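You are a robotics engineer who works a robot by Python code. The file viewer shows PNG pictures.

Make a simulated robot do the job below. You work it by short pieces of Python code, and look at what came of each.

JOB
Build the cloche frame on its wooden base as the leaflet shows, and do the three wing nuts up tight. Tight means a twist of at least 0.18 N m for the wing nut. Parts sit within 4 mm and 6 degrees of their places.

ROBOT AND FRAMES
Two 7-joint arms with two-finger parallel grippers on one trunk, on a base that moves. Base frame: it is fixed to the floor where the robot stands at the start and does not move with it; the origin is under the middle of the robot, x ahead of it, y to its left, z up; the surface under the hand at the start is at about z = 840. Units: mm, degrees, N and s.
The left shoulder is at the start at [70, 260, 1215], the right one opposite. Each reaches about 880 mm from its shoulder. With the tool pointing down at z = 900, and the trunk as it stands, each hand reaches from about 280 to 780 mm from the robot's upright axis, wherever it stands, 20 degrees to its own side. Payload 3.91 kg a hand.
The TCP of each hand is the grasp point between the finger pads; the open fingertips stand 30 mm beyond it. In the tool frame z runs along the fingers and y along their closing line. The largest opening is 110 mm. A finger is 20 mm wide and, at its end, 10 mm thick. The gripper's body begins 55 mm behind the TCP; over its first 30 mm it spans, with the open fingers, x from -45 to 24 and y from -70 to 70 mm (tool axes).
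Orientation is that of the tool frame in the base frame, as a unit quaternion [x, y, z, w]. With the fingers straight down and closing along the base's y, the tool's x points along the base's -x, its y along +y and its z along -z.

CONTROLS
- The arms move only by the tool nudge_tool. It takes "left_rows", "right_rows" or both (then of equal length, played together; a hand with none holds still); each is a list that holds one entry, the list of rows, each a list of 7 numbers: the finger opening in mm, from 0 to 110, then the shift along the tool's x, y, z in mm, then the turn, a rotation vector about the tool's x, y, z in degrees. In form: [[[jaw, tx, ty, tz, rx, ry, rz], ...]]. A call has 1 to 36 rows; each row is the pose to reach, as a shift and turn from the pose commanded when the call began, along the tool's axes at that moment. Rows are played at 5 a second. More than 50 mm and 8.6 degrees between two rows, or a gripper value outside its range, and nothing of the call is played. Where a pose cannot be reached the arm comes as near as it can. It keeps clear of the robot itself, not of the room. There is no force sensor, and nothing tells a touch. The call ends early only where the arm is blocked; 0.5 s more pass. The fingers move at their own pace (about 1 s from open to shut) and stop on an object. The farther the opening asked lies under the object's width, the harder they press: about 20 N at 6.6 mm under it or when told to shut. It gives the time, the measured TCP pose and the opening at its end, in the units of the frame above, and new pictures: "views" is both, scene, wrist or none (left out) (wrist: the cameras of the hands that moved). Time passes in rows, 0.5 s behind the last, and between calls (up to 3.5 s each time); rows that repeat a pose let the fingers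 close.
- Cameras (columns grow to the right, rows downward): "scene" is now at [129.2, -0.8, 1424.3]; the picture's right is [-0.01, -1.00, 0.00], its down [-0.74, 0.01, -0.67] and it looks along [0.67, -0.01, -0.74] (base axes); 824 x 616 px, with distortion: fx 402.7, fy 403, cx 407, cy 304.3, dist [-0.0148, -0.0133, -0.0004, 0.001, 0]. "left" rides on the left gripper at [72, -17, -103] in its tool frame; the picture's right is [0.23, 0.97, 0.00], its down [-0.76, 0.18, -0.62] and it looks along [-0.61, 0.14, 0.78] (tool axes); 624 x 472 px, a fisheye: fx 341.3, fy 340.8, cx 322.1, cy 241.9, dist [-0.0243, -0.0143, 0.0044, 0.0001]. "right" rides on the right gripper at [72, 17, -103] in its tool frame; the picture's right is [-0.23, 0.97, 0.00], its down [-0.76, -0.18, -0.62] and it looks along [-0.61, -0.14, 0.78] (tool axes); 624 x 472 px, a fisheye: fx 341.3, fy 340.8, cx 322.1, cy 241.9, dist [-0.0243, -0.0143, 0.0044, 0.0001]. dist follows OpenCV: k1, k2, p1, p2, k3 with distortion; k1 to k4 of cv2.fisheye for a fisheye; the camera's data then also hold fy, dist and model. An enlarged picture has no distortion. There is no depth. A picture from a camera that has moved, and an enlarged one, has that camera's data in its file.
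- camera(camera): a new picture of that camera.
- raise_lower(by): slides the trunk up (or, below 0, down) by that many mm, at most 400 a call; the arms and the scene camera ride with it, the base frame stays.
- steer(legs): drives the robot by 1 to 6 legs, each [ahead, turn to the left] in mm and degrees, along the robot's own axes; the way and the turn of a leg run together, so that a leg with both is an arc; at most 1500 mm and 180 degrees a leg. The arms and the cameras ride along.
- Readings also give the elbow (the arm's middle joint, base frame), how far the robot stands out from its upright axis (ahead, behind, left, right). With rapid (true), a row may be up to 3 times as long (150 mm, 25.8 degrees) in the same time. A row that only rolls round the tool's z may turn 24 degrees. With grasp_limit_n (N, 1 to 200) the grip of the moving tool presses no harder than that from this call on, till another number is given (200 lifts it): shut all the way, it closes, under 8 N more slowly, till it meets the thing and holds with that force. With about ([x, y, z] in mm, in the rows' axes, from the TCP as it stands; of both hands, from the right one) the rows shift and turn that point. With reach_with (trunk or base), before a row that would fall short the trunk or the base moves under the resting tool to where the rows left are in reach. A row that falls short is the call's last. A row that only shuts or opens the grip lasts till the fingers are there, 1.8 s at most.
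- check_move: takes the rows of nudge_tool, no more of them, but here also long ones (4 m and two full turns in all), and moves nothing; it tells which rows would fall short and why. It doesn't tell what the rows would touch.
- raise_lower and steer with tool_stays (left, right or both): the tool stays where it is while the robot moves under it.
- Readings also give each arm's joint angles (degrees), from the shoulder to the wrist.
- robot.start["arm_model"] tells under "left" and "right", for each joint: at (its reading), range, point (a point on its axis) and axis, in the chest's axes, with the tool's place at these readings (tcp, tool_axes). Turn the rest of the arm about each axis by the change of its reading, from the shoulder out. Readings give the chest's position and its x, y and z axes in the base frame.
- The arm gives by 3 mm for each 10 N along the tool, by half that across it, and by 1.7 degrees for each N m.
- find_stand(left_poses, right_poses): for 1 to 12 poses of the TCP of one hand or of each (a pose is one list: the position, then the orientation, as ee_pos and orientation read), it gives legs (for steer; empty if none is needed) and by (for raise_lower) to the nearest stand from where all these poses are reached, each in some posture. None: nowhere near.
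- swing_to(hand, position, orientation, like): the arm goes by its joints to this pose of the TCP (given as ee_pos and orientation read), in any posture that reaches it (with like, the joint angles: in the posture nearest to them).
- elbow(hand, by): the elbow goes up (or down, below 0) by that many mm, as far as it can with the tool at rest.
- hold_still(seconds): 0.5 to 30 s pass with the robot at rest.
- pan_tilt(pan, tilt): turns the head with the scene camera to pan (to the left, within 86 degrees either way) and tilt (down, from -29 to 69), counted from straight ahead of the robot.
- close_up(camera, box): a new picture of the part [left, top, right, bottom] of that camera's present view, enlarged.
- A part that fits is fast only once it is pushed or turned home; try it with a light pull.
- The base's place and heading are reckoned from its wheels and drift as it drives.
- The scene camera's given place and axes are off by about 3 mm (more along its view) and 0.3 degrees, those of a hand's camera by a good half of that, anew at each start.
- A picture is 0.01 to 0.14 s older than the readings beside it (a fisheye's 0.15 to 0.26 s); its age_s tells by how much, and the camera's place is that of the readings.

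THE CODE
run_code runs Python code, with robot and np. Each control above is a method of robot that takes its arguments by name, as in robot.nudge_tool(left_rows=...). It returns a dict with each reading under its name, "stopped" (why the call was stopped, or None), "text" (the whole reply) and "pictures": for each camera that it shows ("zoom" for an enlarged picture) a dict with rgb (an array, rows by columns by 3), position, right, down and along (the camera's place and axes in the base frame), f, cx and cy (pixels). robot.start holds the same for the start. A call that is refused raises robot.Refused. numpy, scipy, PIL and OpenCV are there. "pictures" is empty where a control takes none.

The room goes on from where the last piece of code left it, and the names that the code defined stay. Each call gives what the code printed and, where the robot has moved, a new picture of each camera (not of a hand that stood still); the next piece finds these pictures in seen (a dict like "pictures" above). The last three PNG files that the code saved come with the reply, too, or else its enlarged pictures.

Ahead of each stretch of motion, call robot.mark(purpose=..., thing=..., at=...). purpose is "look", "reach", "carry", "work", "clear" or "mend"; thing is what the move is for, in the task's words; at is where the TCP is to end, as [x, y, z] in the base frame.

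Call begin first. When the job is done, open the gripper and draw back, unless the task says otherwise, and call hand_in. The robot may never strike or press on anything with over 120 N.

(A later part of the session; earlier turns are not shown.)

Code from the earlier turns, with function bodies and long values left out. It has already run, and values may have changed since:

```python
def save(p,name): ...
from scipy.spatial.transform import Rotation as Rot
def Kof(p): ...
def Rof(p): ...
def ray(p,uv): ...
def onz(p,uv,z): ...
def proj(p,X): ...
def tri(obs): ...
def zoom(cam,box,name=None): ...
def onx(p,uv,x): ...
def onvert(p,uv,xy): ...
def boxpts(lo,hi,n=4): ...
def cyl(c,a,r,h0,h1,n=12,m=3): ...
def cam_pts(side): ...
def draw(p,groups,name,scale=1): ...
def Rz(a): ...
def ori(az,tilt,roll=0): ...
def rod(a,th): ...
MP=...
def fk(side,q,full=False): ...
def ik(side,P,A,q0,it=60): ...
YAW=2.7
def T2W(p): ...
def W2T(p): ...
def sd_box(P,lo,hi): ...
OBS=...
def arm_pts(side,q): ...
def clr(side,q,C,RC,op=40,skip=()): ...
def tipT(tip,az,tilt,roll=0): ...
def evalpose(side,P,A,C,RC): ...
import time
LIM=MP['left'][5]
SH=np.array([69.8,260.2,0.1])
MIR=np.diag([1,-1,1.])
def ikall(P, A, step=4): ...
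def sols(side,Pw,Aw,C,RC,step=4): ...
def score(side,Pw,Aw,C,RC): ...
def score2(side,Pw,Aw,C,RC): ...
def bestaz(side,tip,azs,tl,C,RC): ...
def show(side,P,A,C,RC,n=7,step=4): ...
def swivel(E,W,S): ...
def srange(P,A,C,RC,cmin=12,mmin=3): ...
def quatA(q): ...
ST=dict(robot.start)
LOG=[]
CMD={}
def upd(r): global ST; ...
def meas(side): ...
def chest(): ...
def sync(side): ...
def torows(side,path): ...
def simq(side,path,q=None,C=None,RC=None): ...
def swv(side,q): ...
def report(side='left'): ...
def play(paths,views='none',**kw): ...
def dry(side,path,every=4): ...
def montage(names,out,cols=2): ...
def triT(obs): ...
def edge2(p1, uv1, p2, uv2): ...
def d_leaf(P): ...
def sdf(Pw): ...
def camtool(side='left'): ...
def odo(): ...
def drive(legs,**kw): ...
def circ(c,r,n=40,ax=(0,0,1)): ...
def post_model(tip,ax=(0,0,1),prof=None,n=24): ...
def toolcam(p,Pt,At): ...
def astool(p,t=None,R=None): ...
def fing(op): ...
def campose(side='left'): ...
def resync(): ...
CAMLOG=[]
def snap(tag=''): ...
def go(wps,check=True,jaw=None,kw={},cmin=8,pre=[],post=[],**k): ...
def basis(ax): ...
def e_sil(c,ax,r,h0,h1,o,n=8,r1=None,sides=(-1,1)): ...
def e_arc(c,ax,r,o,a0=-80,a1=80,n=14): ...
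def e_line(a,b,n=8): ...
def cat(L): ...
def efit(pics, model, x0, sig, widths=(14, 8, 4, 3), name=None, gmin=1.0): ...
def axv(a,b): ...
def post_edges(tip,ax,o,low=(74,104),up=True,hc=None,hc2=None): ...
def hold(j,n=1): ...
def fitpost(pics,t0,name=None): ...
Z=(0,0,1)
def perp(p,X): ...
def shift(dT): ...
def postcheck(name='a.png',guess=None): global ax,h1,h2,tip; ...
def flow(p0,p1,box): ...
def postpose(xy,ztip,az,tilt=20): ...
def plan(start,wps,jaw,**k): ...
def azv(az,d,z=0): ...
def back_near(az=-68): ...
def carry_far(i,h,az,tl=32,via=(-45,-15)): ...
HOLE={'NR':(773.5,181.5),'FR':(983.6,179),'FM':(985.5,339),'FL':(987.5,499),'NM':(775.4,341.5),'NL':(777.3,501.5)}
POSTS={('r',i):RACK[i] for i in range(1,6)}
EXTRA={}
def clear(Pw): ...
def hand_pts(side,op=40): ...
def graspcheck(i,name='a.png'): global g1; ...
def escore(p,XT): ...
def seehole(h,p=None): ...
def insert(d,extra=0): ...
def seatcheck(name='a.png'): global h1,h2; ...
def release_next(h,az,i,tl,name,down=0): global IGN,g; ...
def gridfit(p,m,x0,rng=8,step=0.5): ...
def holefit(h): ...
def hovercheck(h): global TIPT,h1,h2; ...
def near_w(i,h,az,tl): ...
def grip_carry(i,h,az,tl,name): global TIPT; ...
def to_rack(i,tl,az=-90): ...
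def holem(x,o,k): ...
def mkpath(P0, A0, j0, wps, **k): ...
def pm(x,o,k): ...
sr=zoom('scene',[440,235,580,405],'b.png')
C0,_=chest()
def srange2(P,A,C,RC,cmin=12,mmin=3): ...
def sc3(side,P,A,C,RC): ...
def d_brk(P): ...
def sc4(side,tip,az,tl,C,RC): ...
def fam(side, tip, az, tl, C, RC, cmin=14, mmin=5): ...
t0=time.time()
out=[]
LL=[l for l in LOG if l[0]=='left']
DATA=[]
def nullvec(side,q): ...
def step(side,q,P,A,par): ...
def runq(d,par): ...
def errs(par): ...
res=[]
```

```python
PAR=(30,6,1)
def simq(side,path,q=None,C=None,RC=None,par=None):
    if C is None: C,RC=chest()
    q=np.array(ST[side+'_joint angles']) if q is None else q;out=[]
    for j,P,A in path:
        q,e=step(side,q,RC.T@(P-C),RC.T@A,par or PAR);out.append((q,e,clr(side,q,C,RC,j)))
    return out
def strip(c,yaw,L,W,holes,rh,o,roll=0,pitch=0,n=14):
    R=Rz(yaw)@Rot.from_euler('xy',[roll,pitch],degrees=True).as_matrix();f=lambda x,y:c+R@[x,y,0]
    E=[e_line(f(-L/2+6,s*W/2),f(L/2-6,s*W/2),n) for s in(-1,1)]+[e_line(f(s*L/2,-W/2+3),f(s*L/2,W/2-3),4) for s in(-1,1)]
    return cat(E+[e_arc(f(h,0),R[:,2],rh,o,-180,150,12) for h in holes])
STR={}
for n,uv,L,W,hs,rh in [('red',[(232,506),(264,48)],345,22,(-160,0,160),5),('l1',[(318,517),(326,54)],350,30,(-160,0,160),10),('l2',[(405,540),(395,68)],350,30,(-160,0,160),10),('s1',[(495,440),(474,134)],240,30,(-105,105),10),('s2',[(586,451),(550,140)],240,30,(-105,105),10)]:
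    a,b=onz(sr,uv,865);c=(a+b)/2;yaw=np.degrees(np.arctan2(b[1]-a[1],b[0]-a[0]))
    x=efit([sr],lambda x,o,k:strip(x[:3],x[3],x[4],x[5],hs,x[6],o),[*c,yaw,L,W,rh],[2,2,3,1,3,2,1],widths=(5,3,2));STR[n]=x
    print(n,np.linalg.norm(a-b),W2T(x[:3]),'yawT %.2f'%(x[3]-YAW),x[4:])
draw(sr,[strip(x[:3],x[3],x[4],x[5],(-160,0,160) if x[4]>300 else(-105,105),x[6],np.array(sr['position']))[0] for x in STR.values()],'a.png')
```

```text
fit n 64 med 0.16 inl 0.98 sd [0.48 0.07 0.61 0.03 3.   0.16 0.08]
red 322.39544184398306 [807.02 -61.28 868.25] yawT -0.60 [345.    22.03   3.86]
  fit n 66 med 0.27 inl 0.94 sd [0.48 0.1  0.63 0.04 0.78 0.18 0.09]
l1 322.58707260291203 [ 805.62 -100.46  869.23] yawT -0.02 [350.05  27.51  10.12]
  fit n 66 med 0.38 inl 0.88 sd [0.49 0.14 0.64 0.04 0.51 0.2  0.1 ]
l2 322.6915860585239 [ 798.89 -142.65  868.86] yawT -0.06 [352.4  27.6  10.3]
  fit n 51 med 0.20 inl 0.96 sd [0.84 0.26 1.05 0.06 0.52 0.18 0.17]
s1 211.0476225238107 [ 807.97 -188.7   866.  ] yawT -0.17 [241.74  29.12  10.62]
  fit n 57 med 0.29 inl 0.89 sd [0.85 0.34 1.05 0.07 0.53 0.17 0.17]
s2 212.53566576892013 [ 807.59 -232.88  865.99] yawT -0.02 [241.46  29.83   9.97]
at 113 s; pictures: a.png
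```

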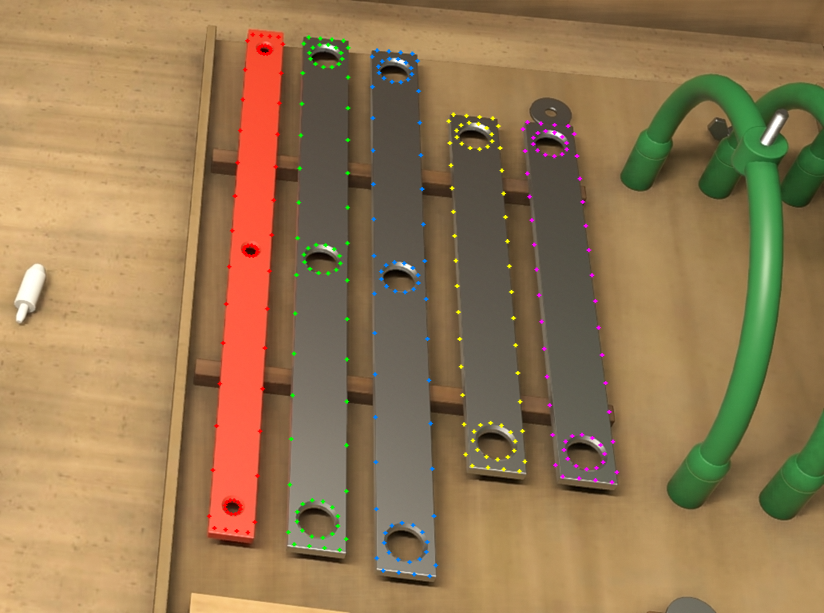

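```python
HELD=None
def clr(side,q,C,RC,op=40,skip=()):
    P,A,o=arm_pts(side,q);o.update({k:v@A.T+P for k,v in hand_pts(side,op).items()});best=(1e9,)
    if HELD is not None and side=='left':o['held']=HELD@A.T+P
    for k,v in o.items():
        for kk,d in clear(v@RC.T+C).items():
            if (k in('fing','held') and kk=='table') or (k,kk) in skip or (k,kk) in SKIP: continue
            if d<best[0]:best=(round(d,1),k,kk)
    return best
SKIP=set()
HOOPS=[(811,-288),(811,-333.5),(811,-379)]
def d_hoop(P,c,z0):
    # arch in the x-z plane: feet at z0, half span 105, boss top z0+148
    x=np.abs(P[:,0]-c[0]);z=P[:,2]-(z0+33);dy=P[:,1]-c[1]
    d=np.where(z>0,np.abs(np.hypot(x,z)-105),np.hypot(x-105,np.maximum(-z-33,0)));d=np.hypot(d,dy)-np.where(z>0,7,10)
    return np.minimum(d,np.minimum(np.hypot(np.maximum(np.hypot(x,dy)-11,0),np.maximum(np.abs(P[:,2]-(z0+138))-10,0)),np.hypot(np.maximum(np.hypot(x,dy)-3,0),np.maximum(np.abs(P[:,2]-(z0+150))-19,0))))
for i,c in enumerate(HOOPS):EXTRA['hoop%d'%i]=(lambda P,c=c:d_hoop(P,c,848))
def railpose(c,az,tl,roll=180,depth=8,back=0):
    # c: rail centre at its mid plane (table frame)
    t=np.radians(tl);s=1 if roll==180 else 1
    mid=(min(depth,20*np.sin(t))/np.tan(t)-depth*np.tan(t))/2
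    ahead=10*np.cos(t)-mid-back
    return tipT(np.array(c,float)+azv(az,ahead,-depth+10*np.sin(t)),az,tl,roll)
def railpts(L,W,c,az,pose):
    P,A=pose;X=np.array([[x,y,z] for x in np.linspace(-L/2,L/2,25) for y in(-W/2,0,W/2) for z in(-2,2)])@Rz(az).T+c
    return (T2W(X)-P)@A
POSTS['NM']=HOLE['NM']=(774,342);IGN=set();SKIP={('fing','postNM')}
TL=36;cR=np.array([812,-101.5,864.])
def brief(o,n=2):
    print('   ',' '.join('%d%s/%s'%(x[2][0],x[2][1][:4],x[2][2][:6]) for x in o[::n]));print('    end',o[-1][0].round(),'sw%.0f'%swv('left',o[-1][0]),'maxerr %.1f'%max(x[1] for x in o),'min margin %.0f'%min(np.minimum(x[0]-LIM[:,0],LIM[:,1]-x[0]).min() for x in o),'min',min((x[2] for x in o),key=lambda x:x[0]))
w1=[(*shift(azv(-76,55,24)),36,0.8),(*postpose((835,215),1026,-72,30),36),(*tipT([830,60,975],-110,18),36),(*railpose(cR+[0,0,38],0,TL),32.5)]
HELD=None;pa=plan(CMD['left'],w1,36,v=33,w=6.2,blend=22);oa=simq('left',pa);print(len(pa));brief(oa)
pb=plan(pa[-1][1:],[(*railpose(cR,0,TL),32.5)],32.5);ob=simq('left',pb,oa[-1][0]);brief(ob)
HELD=railpts(350,28,cR,0,pb[-1][1:])
w2=[(*railpose(cR+[0,0,60],0,TL),0),(*railpose([800,-50,995],-25,TL),0),(*railpose([778,20,995],-75,TL),0),(*railpose([774,160,995],-90,TL),0),(*railpose([774,342,995],-90,TL),0)]
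pc=plan(pb[-1][1:],w2,0,v=33,w=6.2,blend=25);oc=simq('left',pc,ob[-1][0]);print(len(pc));brief(oc,1)
HELD=None;pd=plan(pc[-1][1:],[(*railpose([774,342,924],-90,TL),0)],0);brief(simq('left',pd,oc[-1][0]),1)
```

```text
28
    27body/postNM 21body/postNM 35fing/postNR 22w5/lamp 11w5/lamp 2w5/lamp -3w5/lamp 1w5/lamp 10w5/lamp 29w5/lamp 55w5/shelf 84w5/shelf 102elb/shelf 114elb/shelf
    end [  91.  -12. -128.   72.  -57.  -24.    5.] sw49 maxerr 0.0 min margin 11 min (-3.2, 'w5', 'lamp')
    108body/table 81body/table
    end [  84.  -11. -125.   67.  -56.  -29.   -1.] sw44 maxerr 0.0 min margin 12 min (76.9, 'body', 'table')
26
    65held/wall 65held/wall 65held/wall 67held/wall 72held/wall 79held/wall 79elb/shelf 75w5/shelf 70w6/leaf 58w6/leaf 50w6/leaf 46w6/leaf 47w6/leaf 37held/postNR 20held/postNR 8held/postNR 8held/postNR 8held/postNR 8held/postNR 2fing/postNR 8held/postNR 8held/postNM 8held/postNR 8held/postNR 8held/postNR 8held/postNR
    end [ 105.   59. -130.   79.  -42.   43. -142.] sw37 maxerr 0.0 min margin 13 min (2.0, 'fing', 'postNR')
    40w5/lamp 53w5/lamp 45body/postNM 32body/postNM 28body/postNM
    end [  92.   57. -125.   74.  -38.   41. -145.] sw40 maxerr 0.0 min margin 18 min (28.1, 'body', 'postNM')
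at 113 s; pictures: none, as the robot has not moved
```

```python
def slerp(A,B,t): return A@Rot.from_rotvec(Rot.from_matrix(A.T@B).as_rotvec()*t).as_matrix()
def attip(tip,A): return T2W(tip)-30*A[:,2],A
Pe,Ae=railpose(cR+[0,0,38],0,TL);A1=ori(-72+YAW,32)
w1=[(*shift(azv(-76,55,24)),36,0.8),(*attip([835,215,968],A1),36),(*attip([830,70,962],slerp(A1,Ae,0.35)),36),(Pe,Ae,32.5)]
HELD=None;pa=plan(CMD['left'],w1,36,v=33,w=6.2,blend=22);oa=simq('left',pa);print(len(pa));brief(oa)
if min(x[2][0] for x in oa)>15:
    robot.mark(purpose='clear',thing='sixth post',at=CMD['left'][0].round().tolist())
    play({'left':hold(36)})
    robot.mark(purpose='reach',thing='first long rail',at=Pe.round().tolist())
    r=go(w1,v=33,w=6.2,blend=22,post=[32.5])
```

```text
27
    27body/postNM 21body/postNM 35fing/postNR 20fing/postNR 18fing/postNR 19w5/lamp 15w5/lamp 25w5/lamp 41w5/lamp 60w5/shelf 81w5/shelf 97elb/shelf 108elb/shelf 112elb/leaf
    end [  90.  -11. -126.   72.  -58.  -25.    4.] sw47 maxerr 0.0 min margin 12 min (15.8, 'w5', 'lamp')
t 114.4 left tipT [774.81 335.87 922.9 ] err [ 0.57  1.03 -1.71] [0.17, 0.11, 0.27] open 36.1 q [87.2, 62.9, -110.6, 83.7, -45.1, 23.0, 47.7] sw 29 clr (26.6, 'body', 'postNM') cz 1296.9 stopped None
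28 rows; sim end [  89.  -11. -125.   72.  -58.  -26.    3.] sw46 min (15.8, 'w5', 'lamp') every row is in reach
t 120.3 left tipT [ 819.62 -101.02  900.1 ] err [2.18 0.51 0.25] [-0.02, 0.11, -0.05] open 31.9 q [87.6, -9.4, -122.1, 70.8, -59.2, -28.2, 0.5] sw 43 clr (103.6, 'elb', 'leaf') cz 1301.1 stopped None
at 120 s; pictures: scene, left
```

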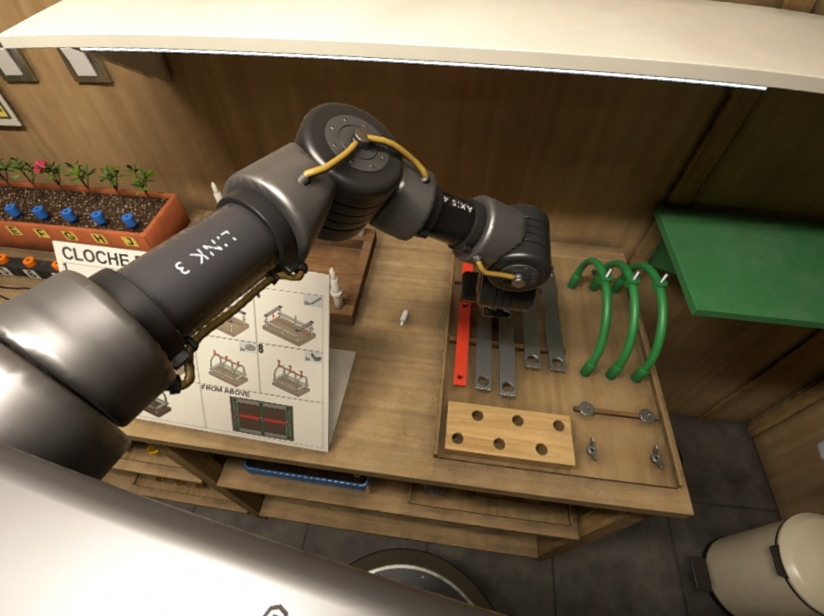

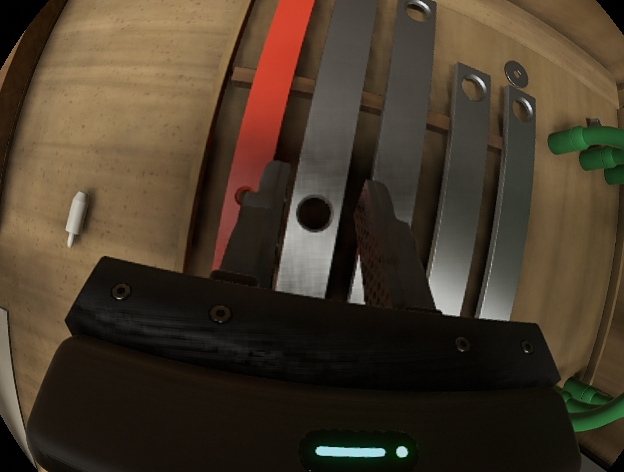

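```python
p=snap('r1');ra=zoom('left',[235,90,415,290],'a.png');rb=zoom('left',[265,165,365,265],'b.png');rc=zoom('left',[280,0,460,150],'c.png');zw3=zoom('left',[480,40,560,130],'d.png')
P,A=CAMLOG[-1][1:3]
c0=onz(p,(315,213),866);print(W2T(c0))
def railm(x,o,k,W=28,rh=10.1,span=((20,70),(-25,-8)),ri=None):
    R=Rz(x[3])@Rot.from_euler('y',x[4],degrees=True).as_matrix();f=lambda a,b,c=0:x[:3]+R@[a,b,c]
    return cat([e_line(f(a,s*W/2),f(b,s*W/2),10) for s in(-1,1) for a,b in span]+[e_arc(f(0,0),R[:,2],rh,o,-180,170,30)])
x=efit([ra,rb],lambda x,o,k:railm(x,o,k,x[5],x[6]),[*c0,YAW,0,28,10.1],[3,3,.01,2,.01,1,1],widths=(8,4,3),name='f%d.png');print(W2T(x[:3]),x[3]-YAW,x[4:])
montage(['f0.png','f1.png','c.png','d.png'],'a.png')
```

```text
cam-cmd [ 1.46  0.68 -0.1 ] [-0.12  0.01 -0.21] cam-meas [-0.71  0.17 -0.35] [-0.1  -0.1  -0.16]
[ 808.16 -103.6   866.  ]
  fit n 123 med 0.26 inl 0.97 sd [0.02 0.01 0.01 0.03 0.01 0.03 0.01]
[ 807.9  -103.87  866.  ] -0.092867867555535 [-0.   27.7  10.37]
at 120 s; pictures: f0.png, f1.png, a.png
```

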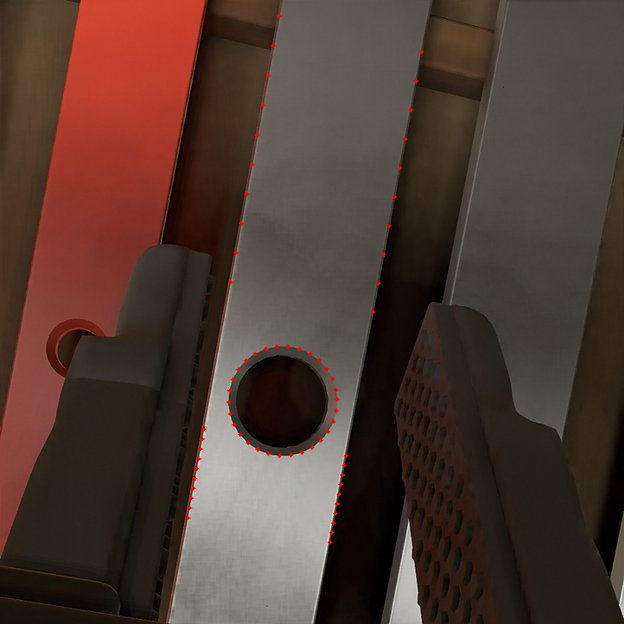

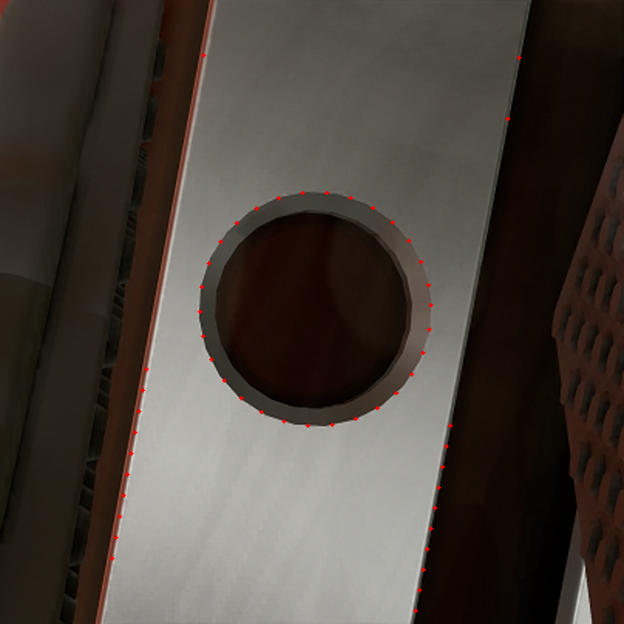

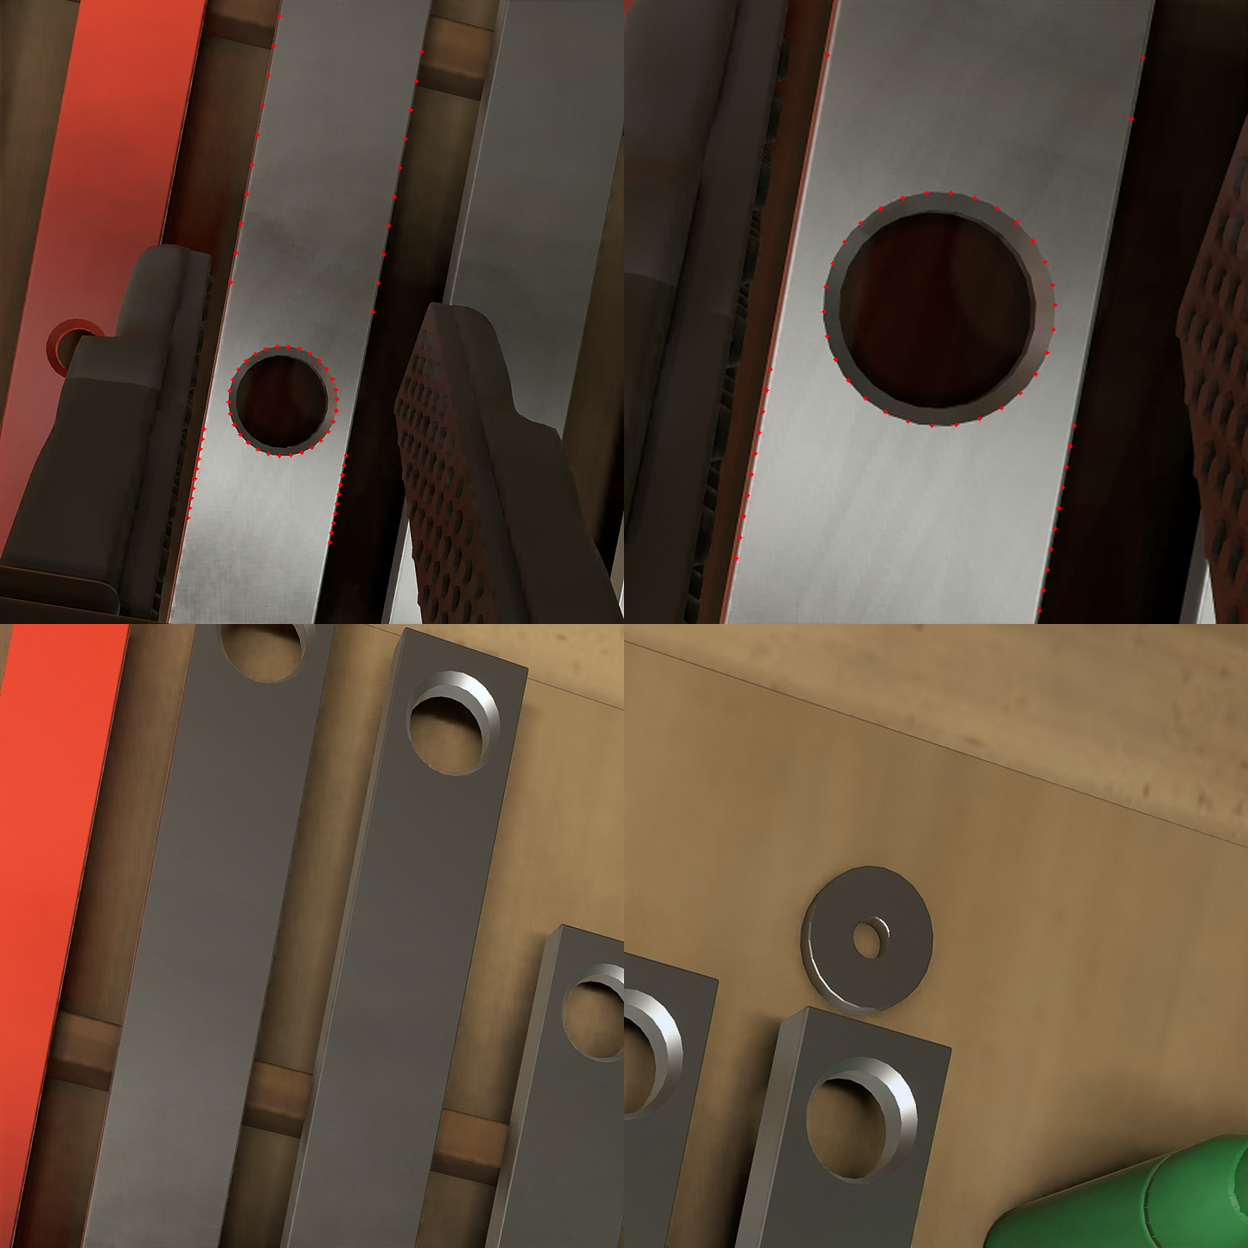

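```python
def rail2(x,o,k):
    if k<2:return railm([*x[:4],0],o,k,27.8,10.35)
    return e_arc(x[:3]+Rz(x[3])@[160,0,0],Z,10.35,o,-70,70,14)
x=efit([ra,rb,rc],lambda x,o,k:rail2(np.array(x),o,k) if k==2 else railm(np.r_[x[:4],0],o,k,27.8,10.35),[*x[:3],YAW],[3,3,3,1],widths=(8,4,3),name='f%d.png');RAIL=W2T(x[:3]);print(RAIL,x[3]-YAW)
def padtip():
    P,A=CAMLOG[-1][1:3];return W2T(P+A@[-0.8,1.1,28.8])
def wanttip(c,az,tl,**k): P,A=railpose(c,az,tl,**k);return W2T(P+30*A[:,2])
d=wanttip(RAIL-[0,0,2.5],0,TL)-padtip();print(d)
r=go([(*shift(d+[0,0,14]),32.5)],v=9,blend=1,post=[32.5])
```

```text
fit n 136 med 0.36 inl 0.91 sd [0.02 0.02 0.08 0.02]
[ 807.88 -103.76  866.76] -0.17511115542780065
[ -4.22  -1.73 -38.14]
6 rows; sim end [  83.   -9. -120.   68.  -59.  -32.   -3.] sw39 min (83.5, 'elb', 'leaf') every row is in reach
t 121.6 left tipT [ 815.23 -102.79  876.7 ] err [2.01 0.44 0.99] [-0.05, 0.11, 0.05] open 31.9 q [83.4, -9.2, -120.1, 68.0, -58.9, -31.5, -2.9] sw 39 clr (84.3, 'elb', 'leaf') cz 1301.0 stopped None
at 122 s; pictures: scene, left, f0.png, f1.png, f2.png
```

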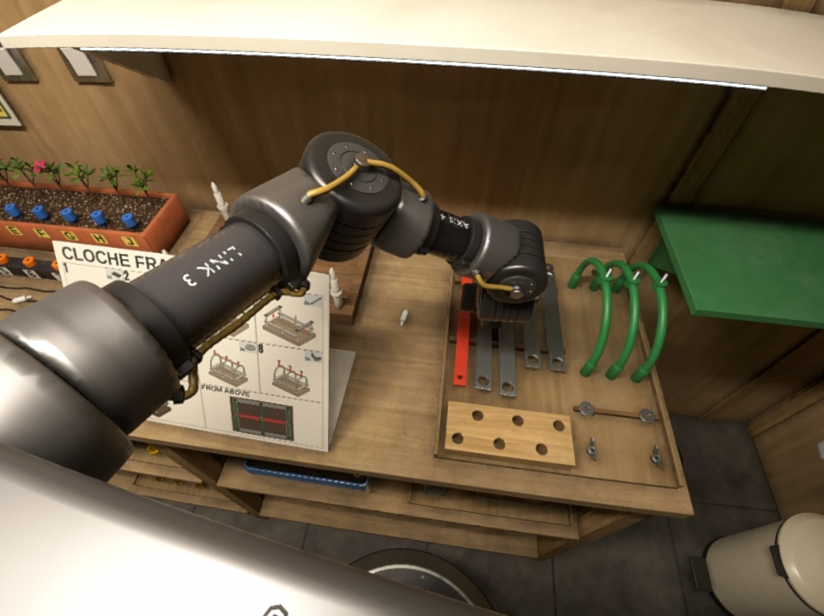

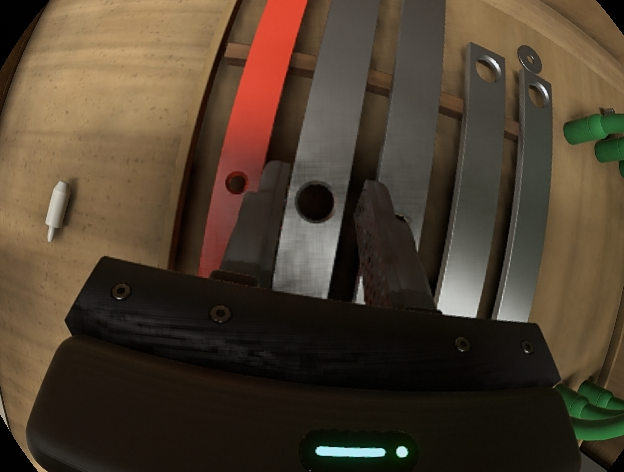

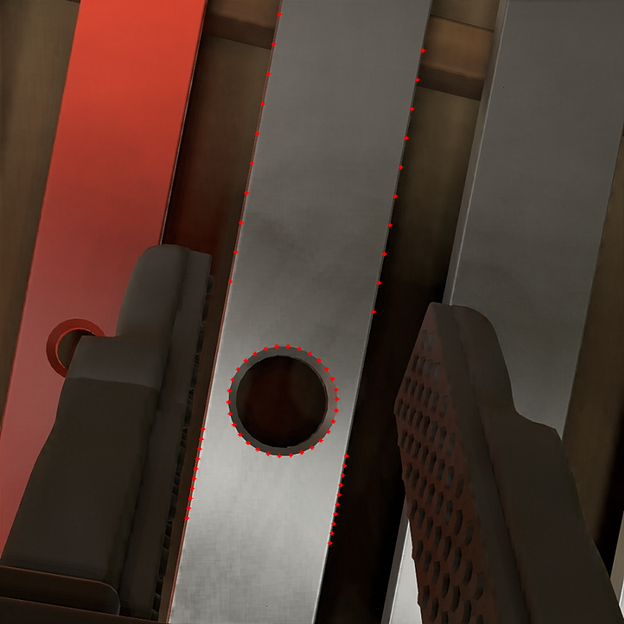

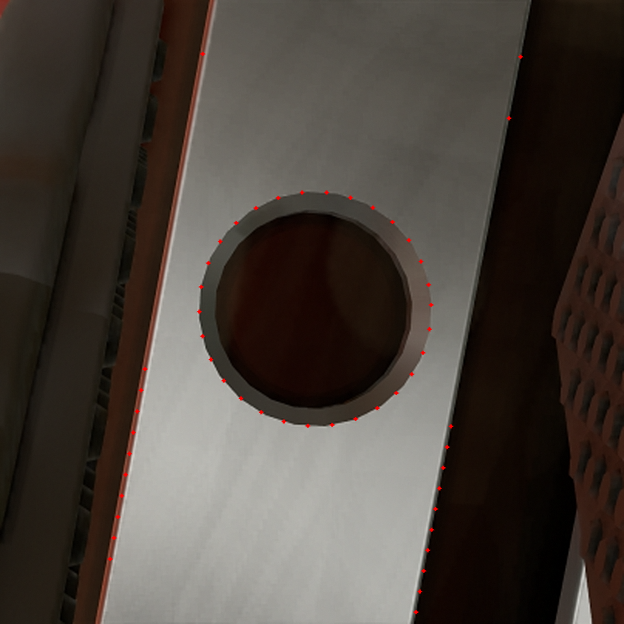

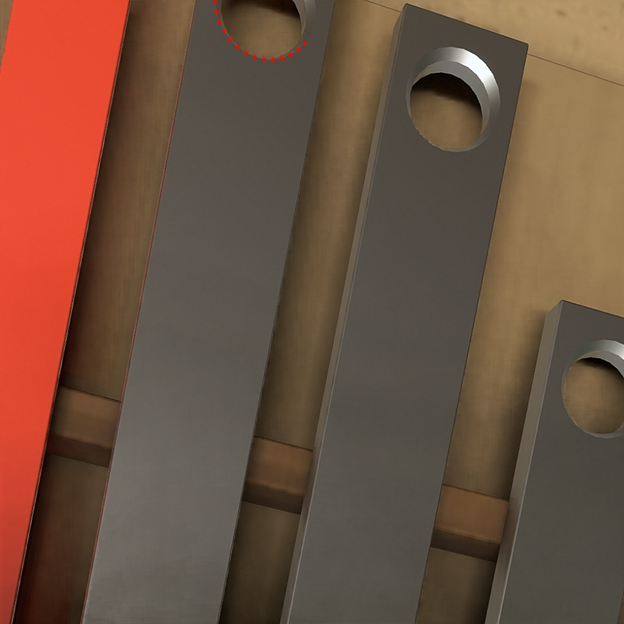

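```python
def seerail(c,W=27.8,rh=10.35,yaw=0,name='a.png',zsig=3):
    p=CAMLOG[-1][-1];u=proj(p,T2W(c));ra=zoom('left',[u[0]-85,max(0,u[1]-150),u[0]+85,u[1]+70]);rb=zoom('left',[u[0]-55,u[1]-55,u[0]+55,u[1]+55])
    m=lambda x,o,k:railm(np.r_[x[:4],0],o,k,W,rh,span=((22,75),(-14,-8)));x0=gridfit(rb,lambda x,o,k:e_arc(x[:3],Z,rh,o,-180,170,30),T2W(c),6,.33)
    x=efit([ra,rb],m,[*x0,YAW+yaw],[3,3,zsig,1],widths=(6,4,3),name='f%d.png');montage(['f0.png','f1.png'],name);print('rail',W2T(x[:3]),'yaw',x[3]-YAW);return W2T(x[:3]),x[3]-YAW
snap('r2');RAIL,yw=seerail(RAIL);d=wanttip(RAIL-[0,0,2.5],0,TL)-padtip();print(d)
```

```text
cam-cmd [ 0.97 -0.49  1.72] [-0.09  0.15 -0.07] cam-meas [-1.04 -0.93  0.73] [-0.03  0.04 -0.12]
  fit n 123 med 0.30 inl 0.93 sd [0.02 0.02 0.14 0.04]
rail [ 807.56 -103.86  865.98] yaw 0.07903389826357676
[  0.23   1.02 -16.56]
at 122 s; pictures: f0.png, f1.png, a.png
```

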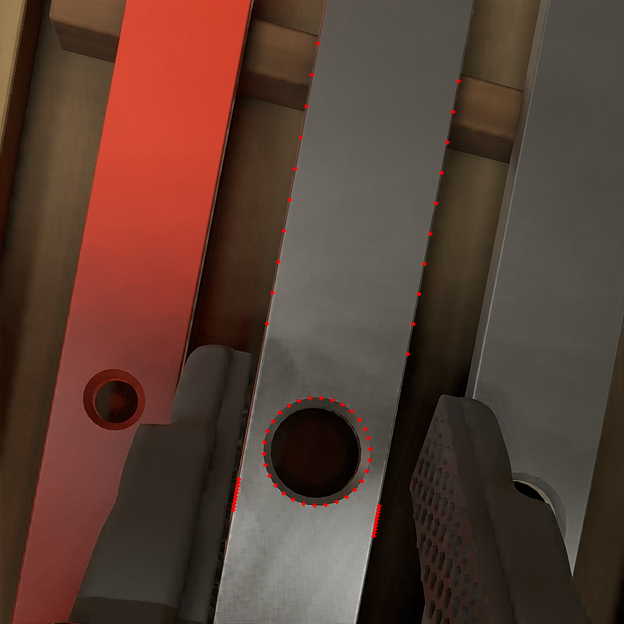

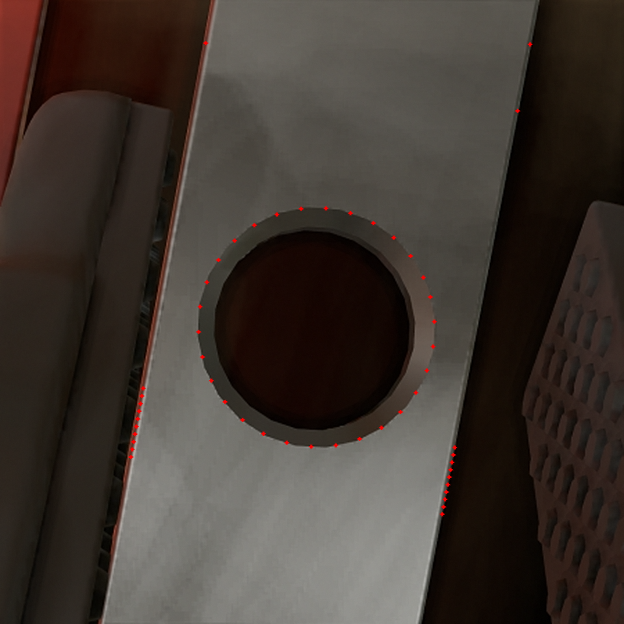

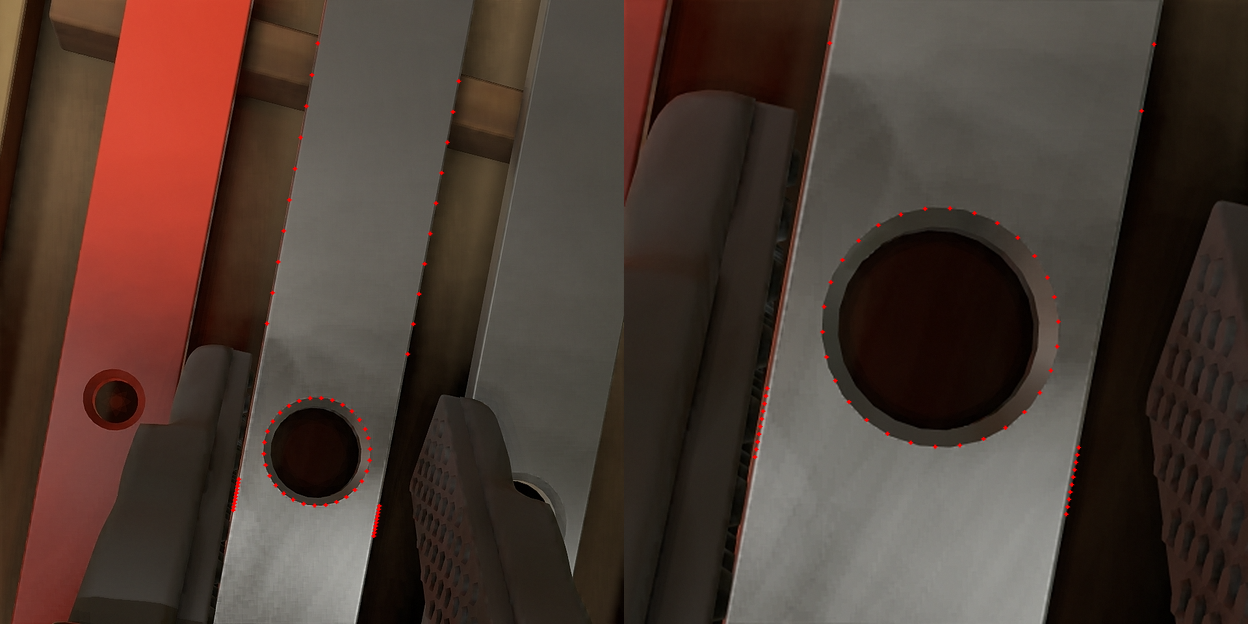

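```python
r=go([(*shift([0.2,0.8,-4]),32.5),(*shift([0.2,0.8,-15.8]),32.5)],v=5,blend=1);snap('r3');RAIL,yw=seerail(RAIL);d=wanttip(RAIL-[0,0,2.5],0,TL)-padtip();print(d)
```

```text
6 rows; sim end [  80.   -9. -118.   66.  -58.  -34.   -6.] sw36 min (67.1, 'elb', 'leaf') every row is in reach
t 123.1 left tipT [ 814.29 -101.45  859.9 ] err [ 0.87  0.98 -0.01] [-0.05, 0.11, 0.05] open 31.9 q [81.6, -9.5, -121.1, 66.4, -57.0, -32.1, -4.0] sw 39 clr (74.2, 'elb', 'leaf') cz 1301.0 stopped None
cam-cmd [-0.15  1.3   0.52] [-0.07  0.13 -0.02] cam-meas [-1.02  0.31  0.53] [-0.01  0.03 -0.07]
  fit n 112 med 0.31 inl 0.87 sd [0.02 0.02 0.13 0.05]
rail [ 806.73 -102.92  865.51] yaw -0.07841555280333301
[ 0.31 -0.66 -0.03]
at 123 s; pictures: scene, left, f0.png, f1.png, a.png
```

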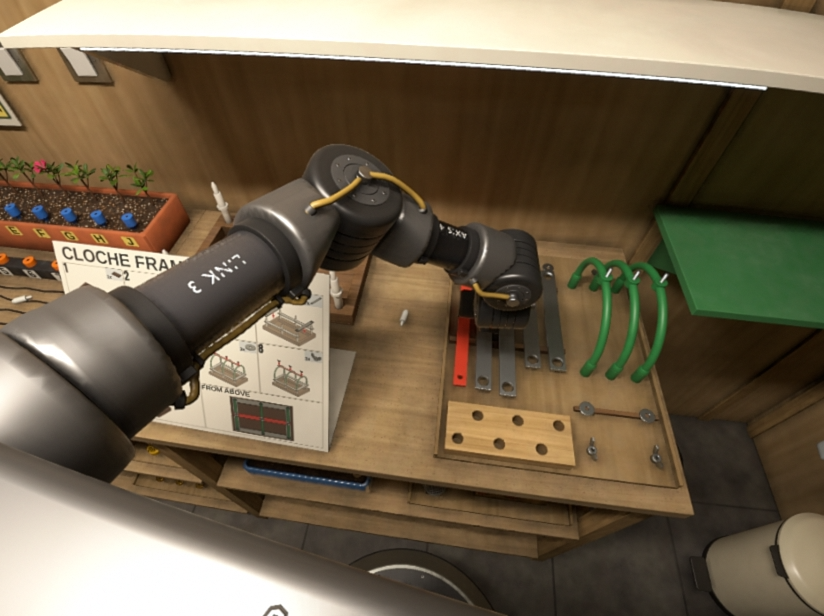

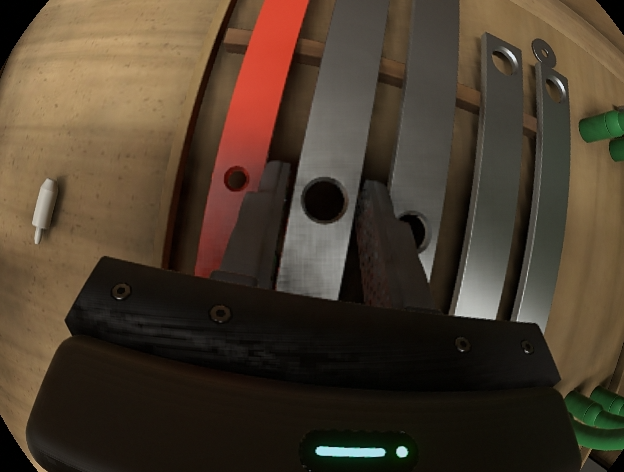

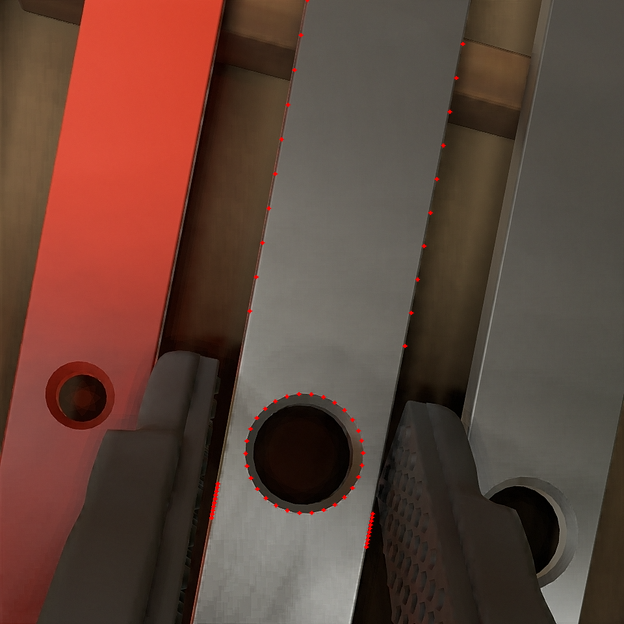

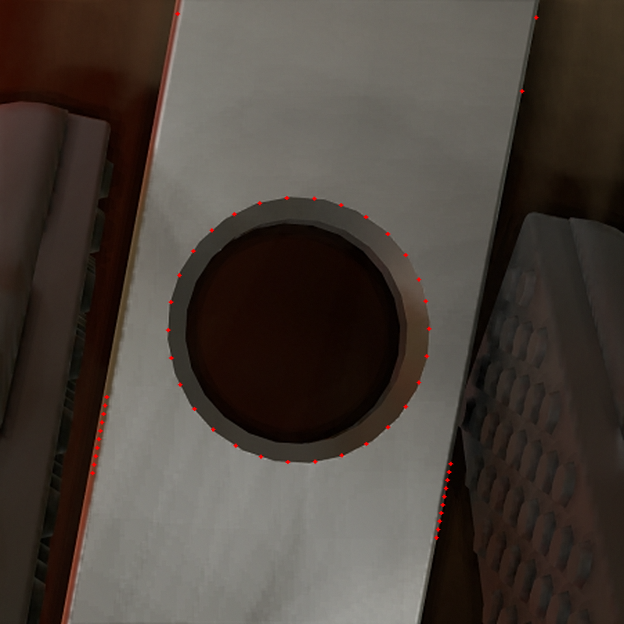

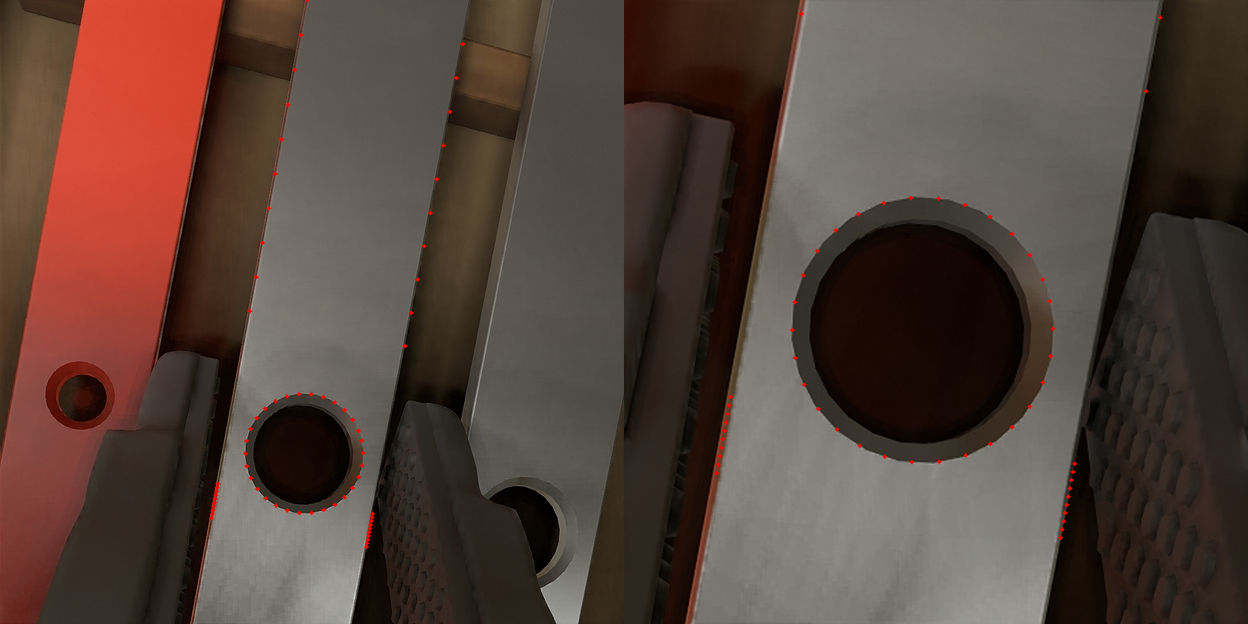

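```python
play({'left':hold(0)})
P,A=CAMLOG[-1][1:3];RT=A.T@(T2W(RAIL)-P);RT[1]=1.1;print(RT)
HELD=railpts(350,28,RAIL-[0,0,2.5],0,(P,A));SKIP=set()
w2=[(*shift([0,0,50]),0,0.7),(*railpose([800,-70,985],-22,TL),0),(*railpose([778,-20,998],-82,TL),0)]
robot.mark(purpose='carry',thing='first long rail',at=railpose([774,342,924],-90,TL)[0].round().tolist())
r=go(w2,v=33,w=6.2,blend=25)
```

```text
t 123.9 left tipT [ 814.37 -101.85  859.7 ] err [ 0.95  0.58 -0.21] [-0.05, 0.11, 0.05] open 27.8 q [81.6, -9.5, -121.1, 66.3, -57.0, -32.0, -4.1] sw 39 clr (74.2, 'elb', 'leaf') cz 1301.0 stopped None
[-2.31  1.1  22.05]
18 rows; sim end [  99.   26. -121.   94.  -26.    9.  -93.] sw32 min (26.4, 'held', 'postNR') every row is in reach
t 127.9 left tipT [779.73 -25.08 996.12] err [0.99 0.35 0.25] [-0.02, 0.22, 0.23] open 27.8 q [100.6, 25.8, -123.5, 94.0, -24.2, 10.4, -91.1] sw 34 clr (26.7, 'held', 'postNR') cz 1297.6 stopped None
at 128 s; pictures: scene, left
```

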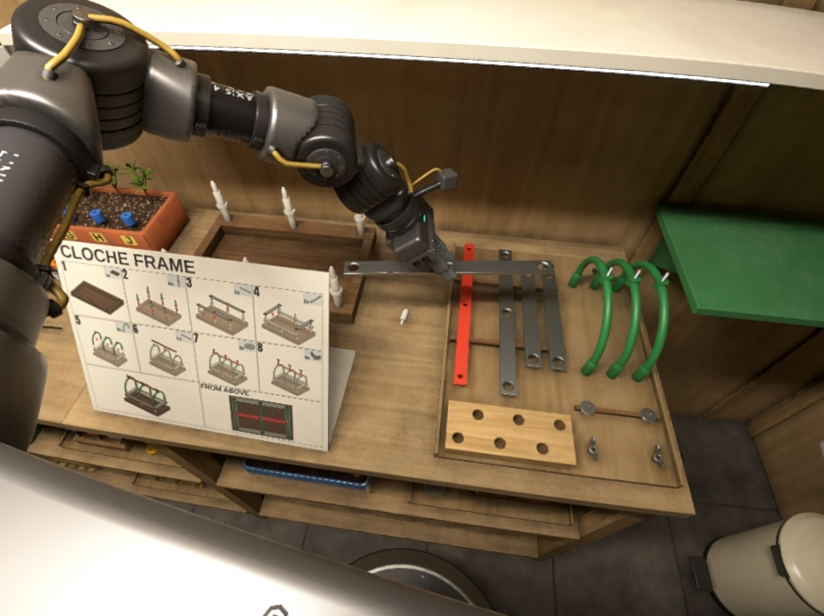

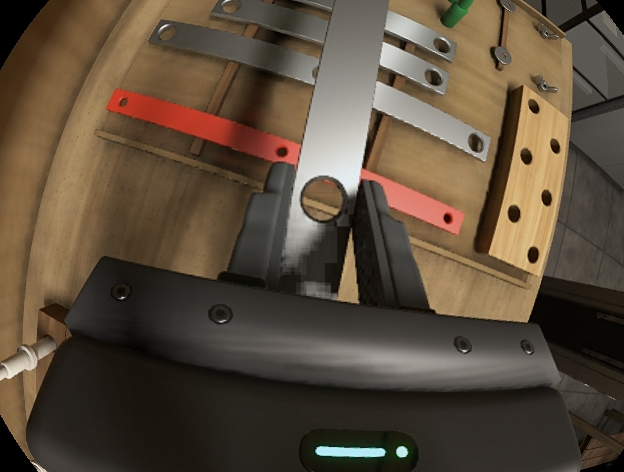

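```python
def heldrail(az,W=27.8,rh=10.35,name='a.png',extra=[]):
    global RT,RAX
    P,A,p=CAMLOG[-1][1],CAMLOG[-1][2],CAMLOG[-1][-1];c=P+A@RT;u=proj(p,c)
    ra=zoom('left',[u[0]-70,0,u[0]+90,u[1]+60]);rb=zoom('left',[u[0]-55,u[1]-55,u[0]+55,u[1]+55])
    m=lambda x,o,k:railm(x,o,k,W,rh,span=((15,92),))
    x=efit([ra,rb],m,[*c,az+YAW,0],[2,2,2,2,3],widths=(8,4,3),name='f%d.png');montage(['f0.png','f1.png'],name)
    RT=A.T@(x[:3]-P);RAX=A.T@Rz(x[3])@Rot.from_euler('y',x[4],degrees=True).as_matrix();print('held',W2T(x[:3]),'yaw',x[3]-YAW,'pitch',x[4],'in tool',RT);return W2T(x[:3]),x[3]-YAW,x[4]
snap('rc');c,yw,pt=heldrail(-82)
sz=zoom('scene',[335,225,565,305]);R_=CAMLOG[-1][2]@RAX
draw(sz,[[T2W(c)+R_@[a,b,0] for a in np.linspace(-175,175,15) for b in(-14,14)],np.vstack([circ(T2W(c)+R_@[a,0,0],10,16) for a in(-160,160)])],'b.png')
```

```text
cam-cmd [ 1.38 -0.25 -0.16] [ 0.    0.26 -0.02] cam-meas [ 0.39 -0.6  -0.41] [ 0.02  0.03 -0.26]
  fit n 82 med 0.27 inl 0.87 sd [0.04 0.04 0.35 0.08 0.6 ]
held [ 778.05  -19.61 1002.1 ] yaw -82.25164287999382 pitch 1.0616658010823816 in tool [-1.33  1.15 21.14]
at 128 s; pictures: f1.png, a.png, b.png
```

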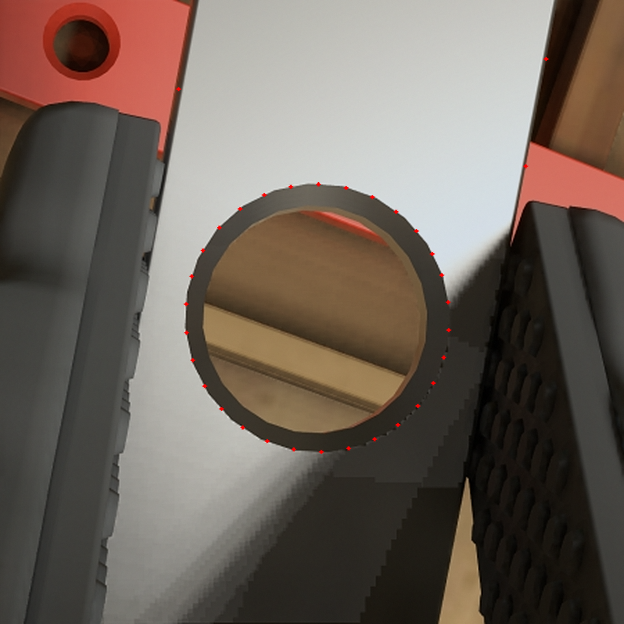

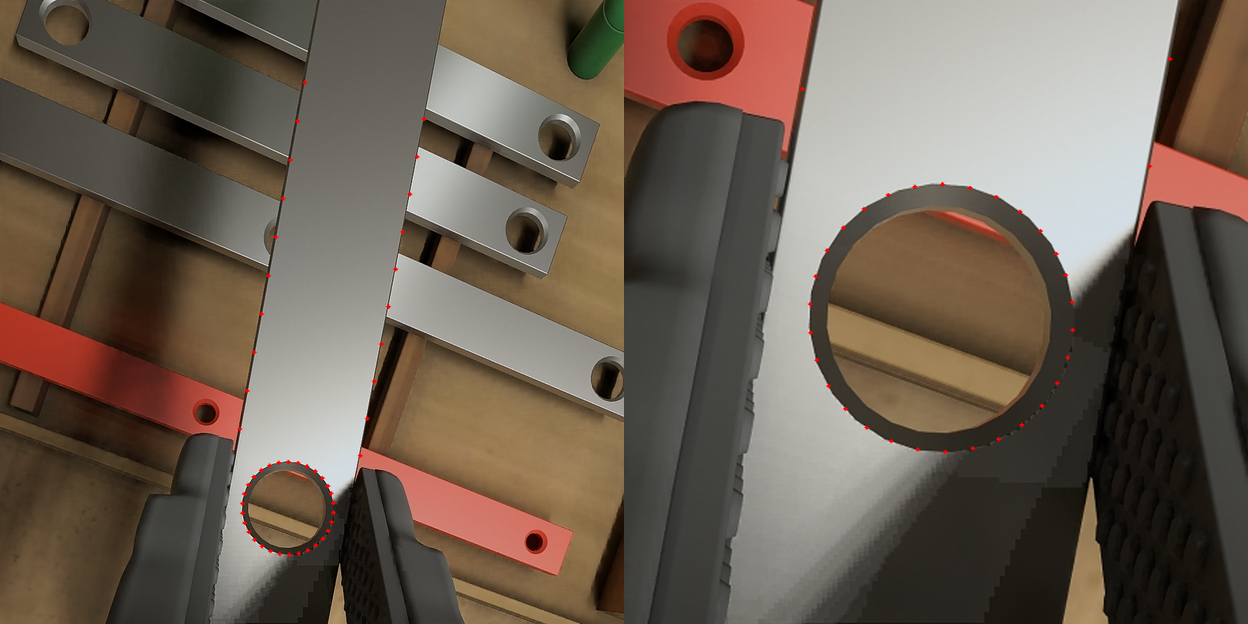

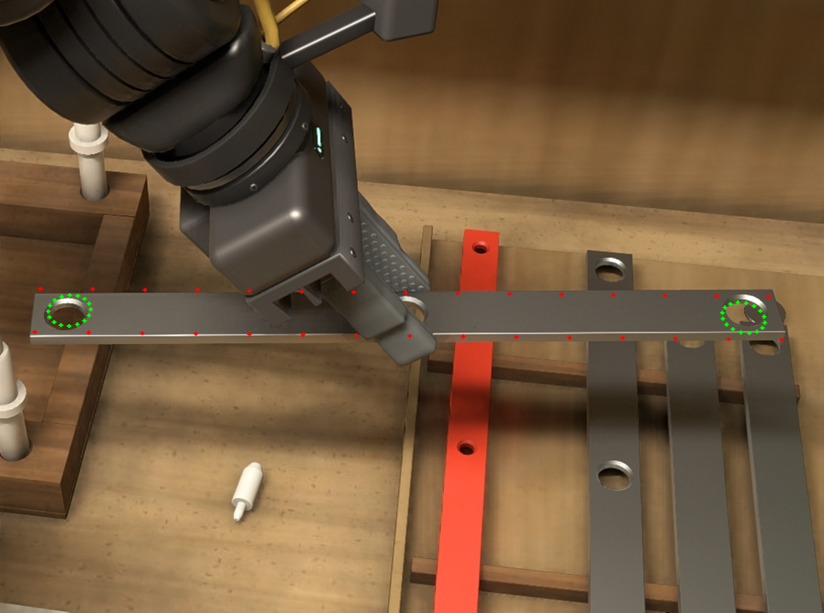

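```python
r=go([(*railpose([775,40,998],-90,TL),0),(*railpose([774,300,998],-90.3,TL),0),(*railpose([773.5,342,991],-90.3,TL),0,0.6)],v=33,w=5,blend=20,cmin=1,post=[0])
```

```text
15 rows; sim end [ 103.   59. -128.   79.  -44.   43. -143.] sw37 min (0.0, 'fing', 'postNM') every row is in reach
   0 [ 101.   27. -124.   95.  -24.   11.  -93.] e0.0 sw33 (17.1, 'held', 'postNR')
   2 [ 102.   33. -125.   95.  -25.   19. -104.] e0.0 sw34 (11.2, 'held', 'postNR')
   4 [ 103.   41. -127.   95.  -27.   23. -111.] e0.0 sw34 (11.3, 'held', 'postNR')
   6 [ 104.   48. -128.   94.  -30.   28. -118.] e0.0 sw34 (5.0, 'fing', 'postNR')
   8 [ 105.   54. -129.   90.  -34.   33. -127.] e0.0 sw35 (11.2, 'held', 'postNM')
   10 [ 106.   58. -131.   84.  -39.   39. -136.] e0.0 sw36 (10.4, 'held', 'postNM')
   12 [ 105.   59. -130.   80.  -42.   43. -141.] e0.0 sw37 (0.0, 'fing', 'postNM')
   14 [ 103.   59. -128.   79.  -44.   43. -143.] e0.0 sw37 (0.1, 'fing', 'postNM')
  min (0.0, 'fing', 'postNM') | every row is in reach
Traceback (most recent call last):
  File "code86", line 2, in <module>
    r=go([(*railpose([775,40,998],-90,TL),0),(*railpose([774,300,998],-90.3,TL),0),(*railpose([773.5,342,991],-90.3,TL),0,0.6)],v=33,w=5,blend=20,cmin=1,post=[0])
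  File "code28", line 17, in go
    if 'every row' not in t or m[0]<cmin: dry('left',path,2);raise RuntimeError('not played')
                                                             ^^^^^^^^^^^^^^^^^^^^^^^^^^^^^^^^
RuntimeError: not played
at 128 s; pictures: scene
```

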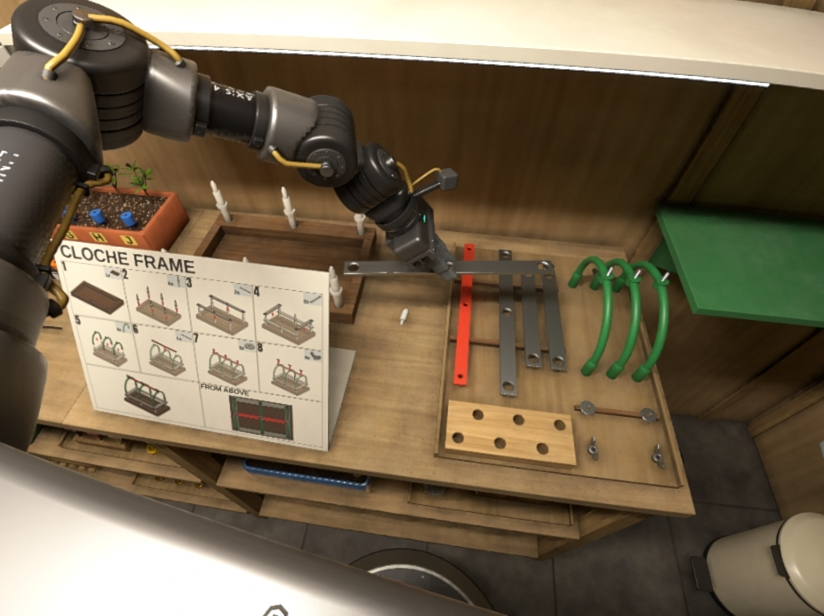

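```python
snap('rh');c,yw,pt=heldrail(-90);rb=zoom('left',[275,150,375,250],'b.png');sz=zoom('scene',[270,225,380,310],'c.png')
```

```text
cam-cmd [ 1.38 -0.25 -0.16] [ 0.    0.26 -0.02] cam-meas [ 0.39 -0.6  -0.41] [ 0.02  0.03 -0.26]
  fit n 67 med 0.25 inl 0.87 sd [0.05 0.04 0.44 0.2  0.98]
held [ 778.07  -19.63 1002.02] yaw -89.64849307167806 pitch 0.7198101752176422 in tool [-1.36  1.13 21.21]
at 128 s; pictures: a.png, b.png, c.png
```

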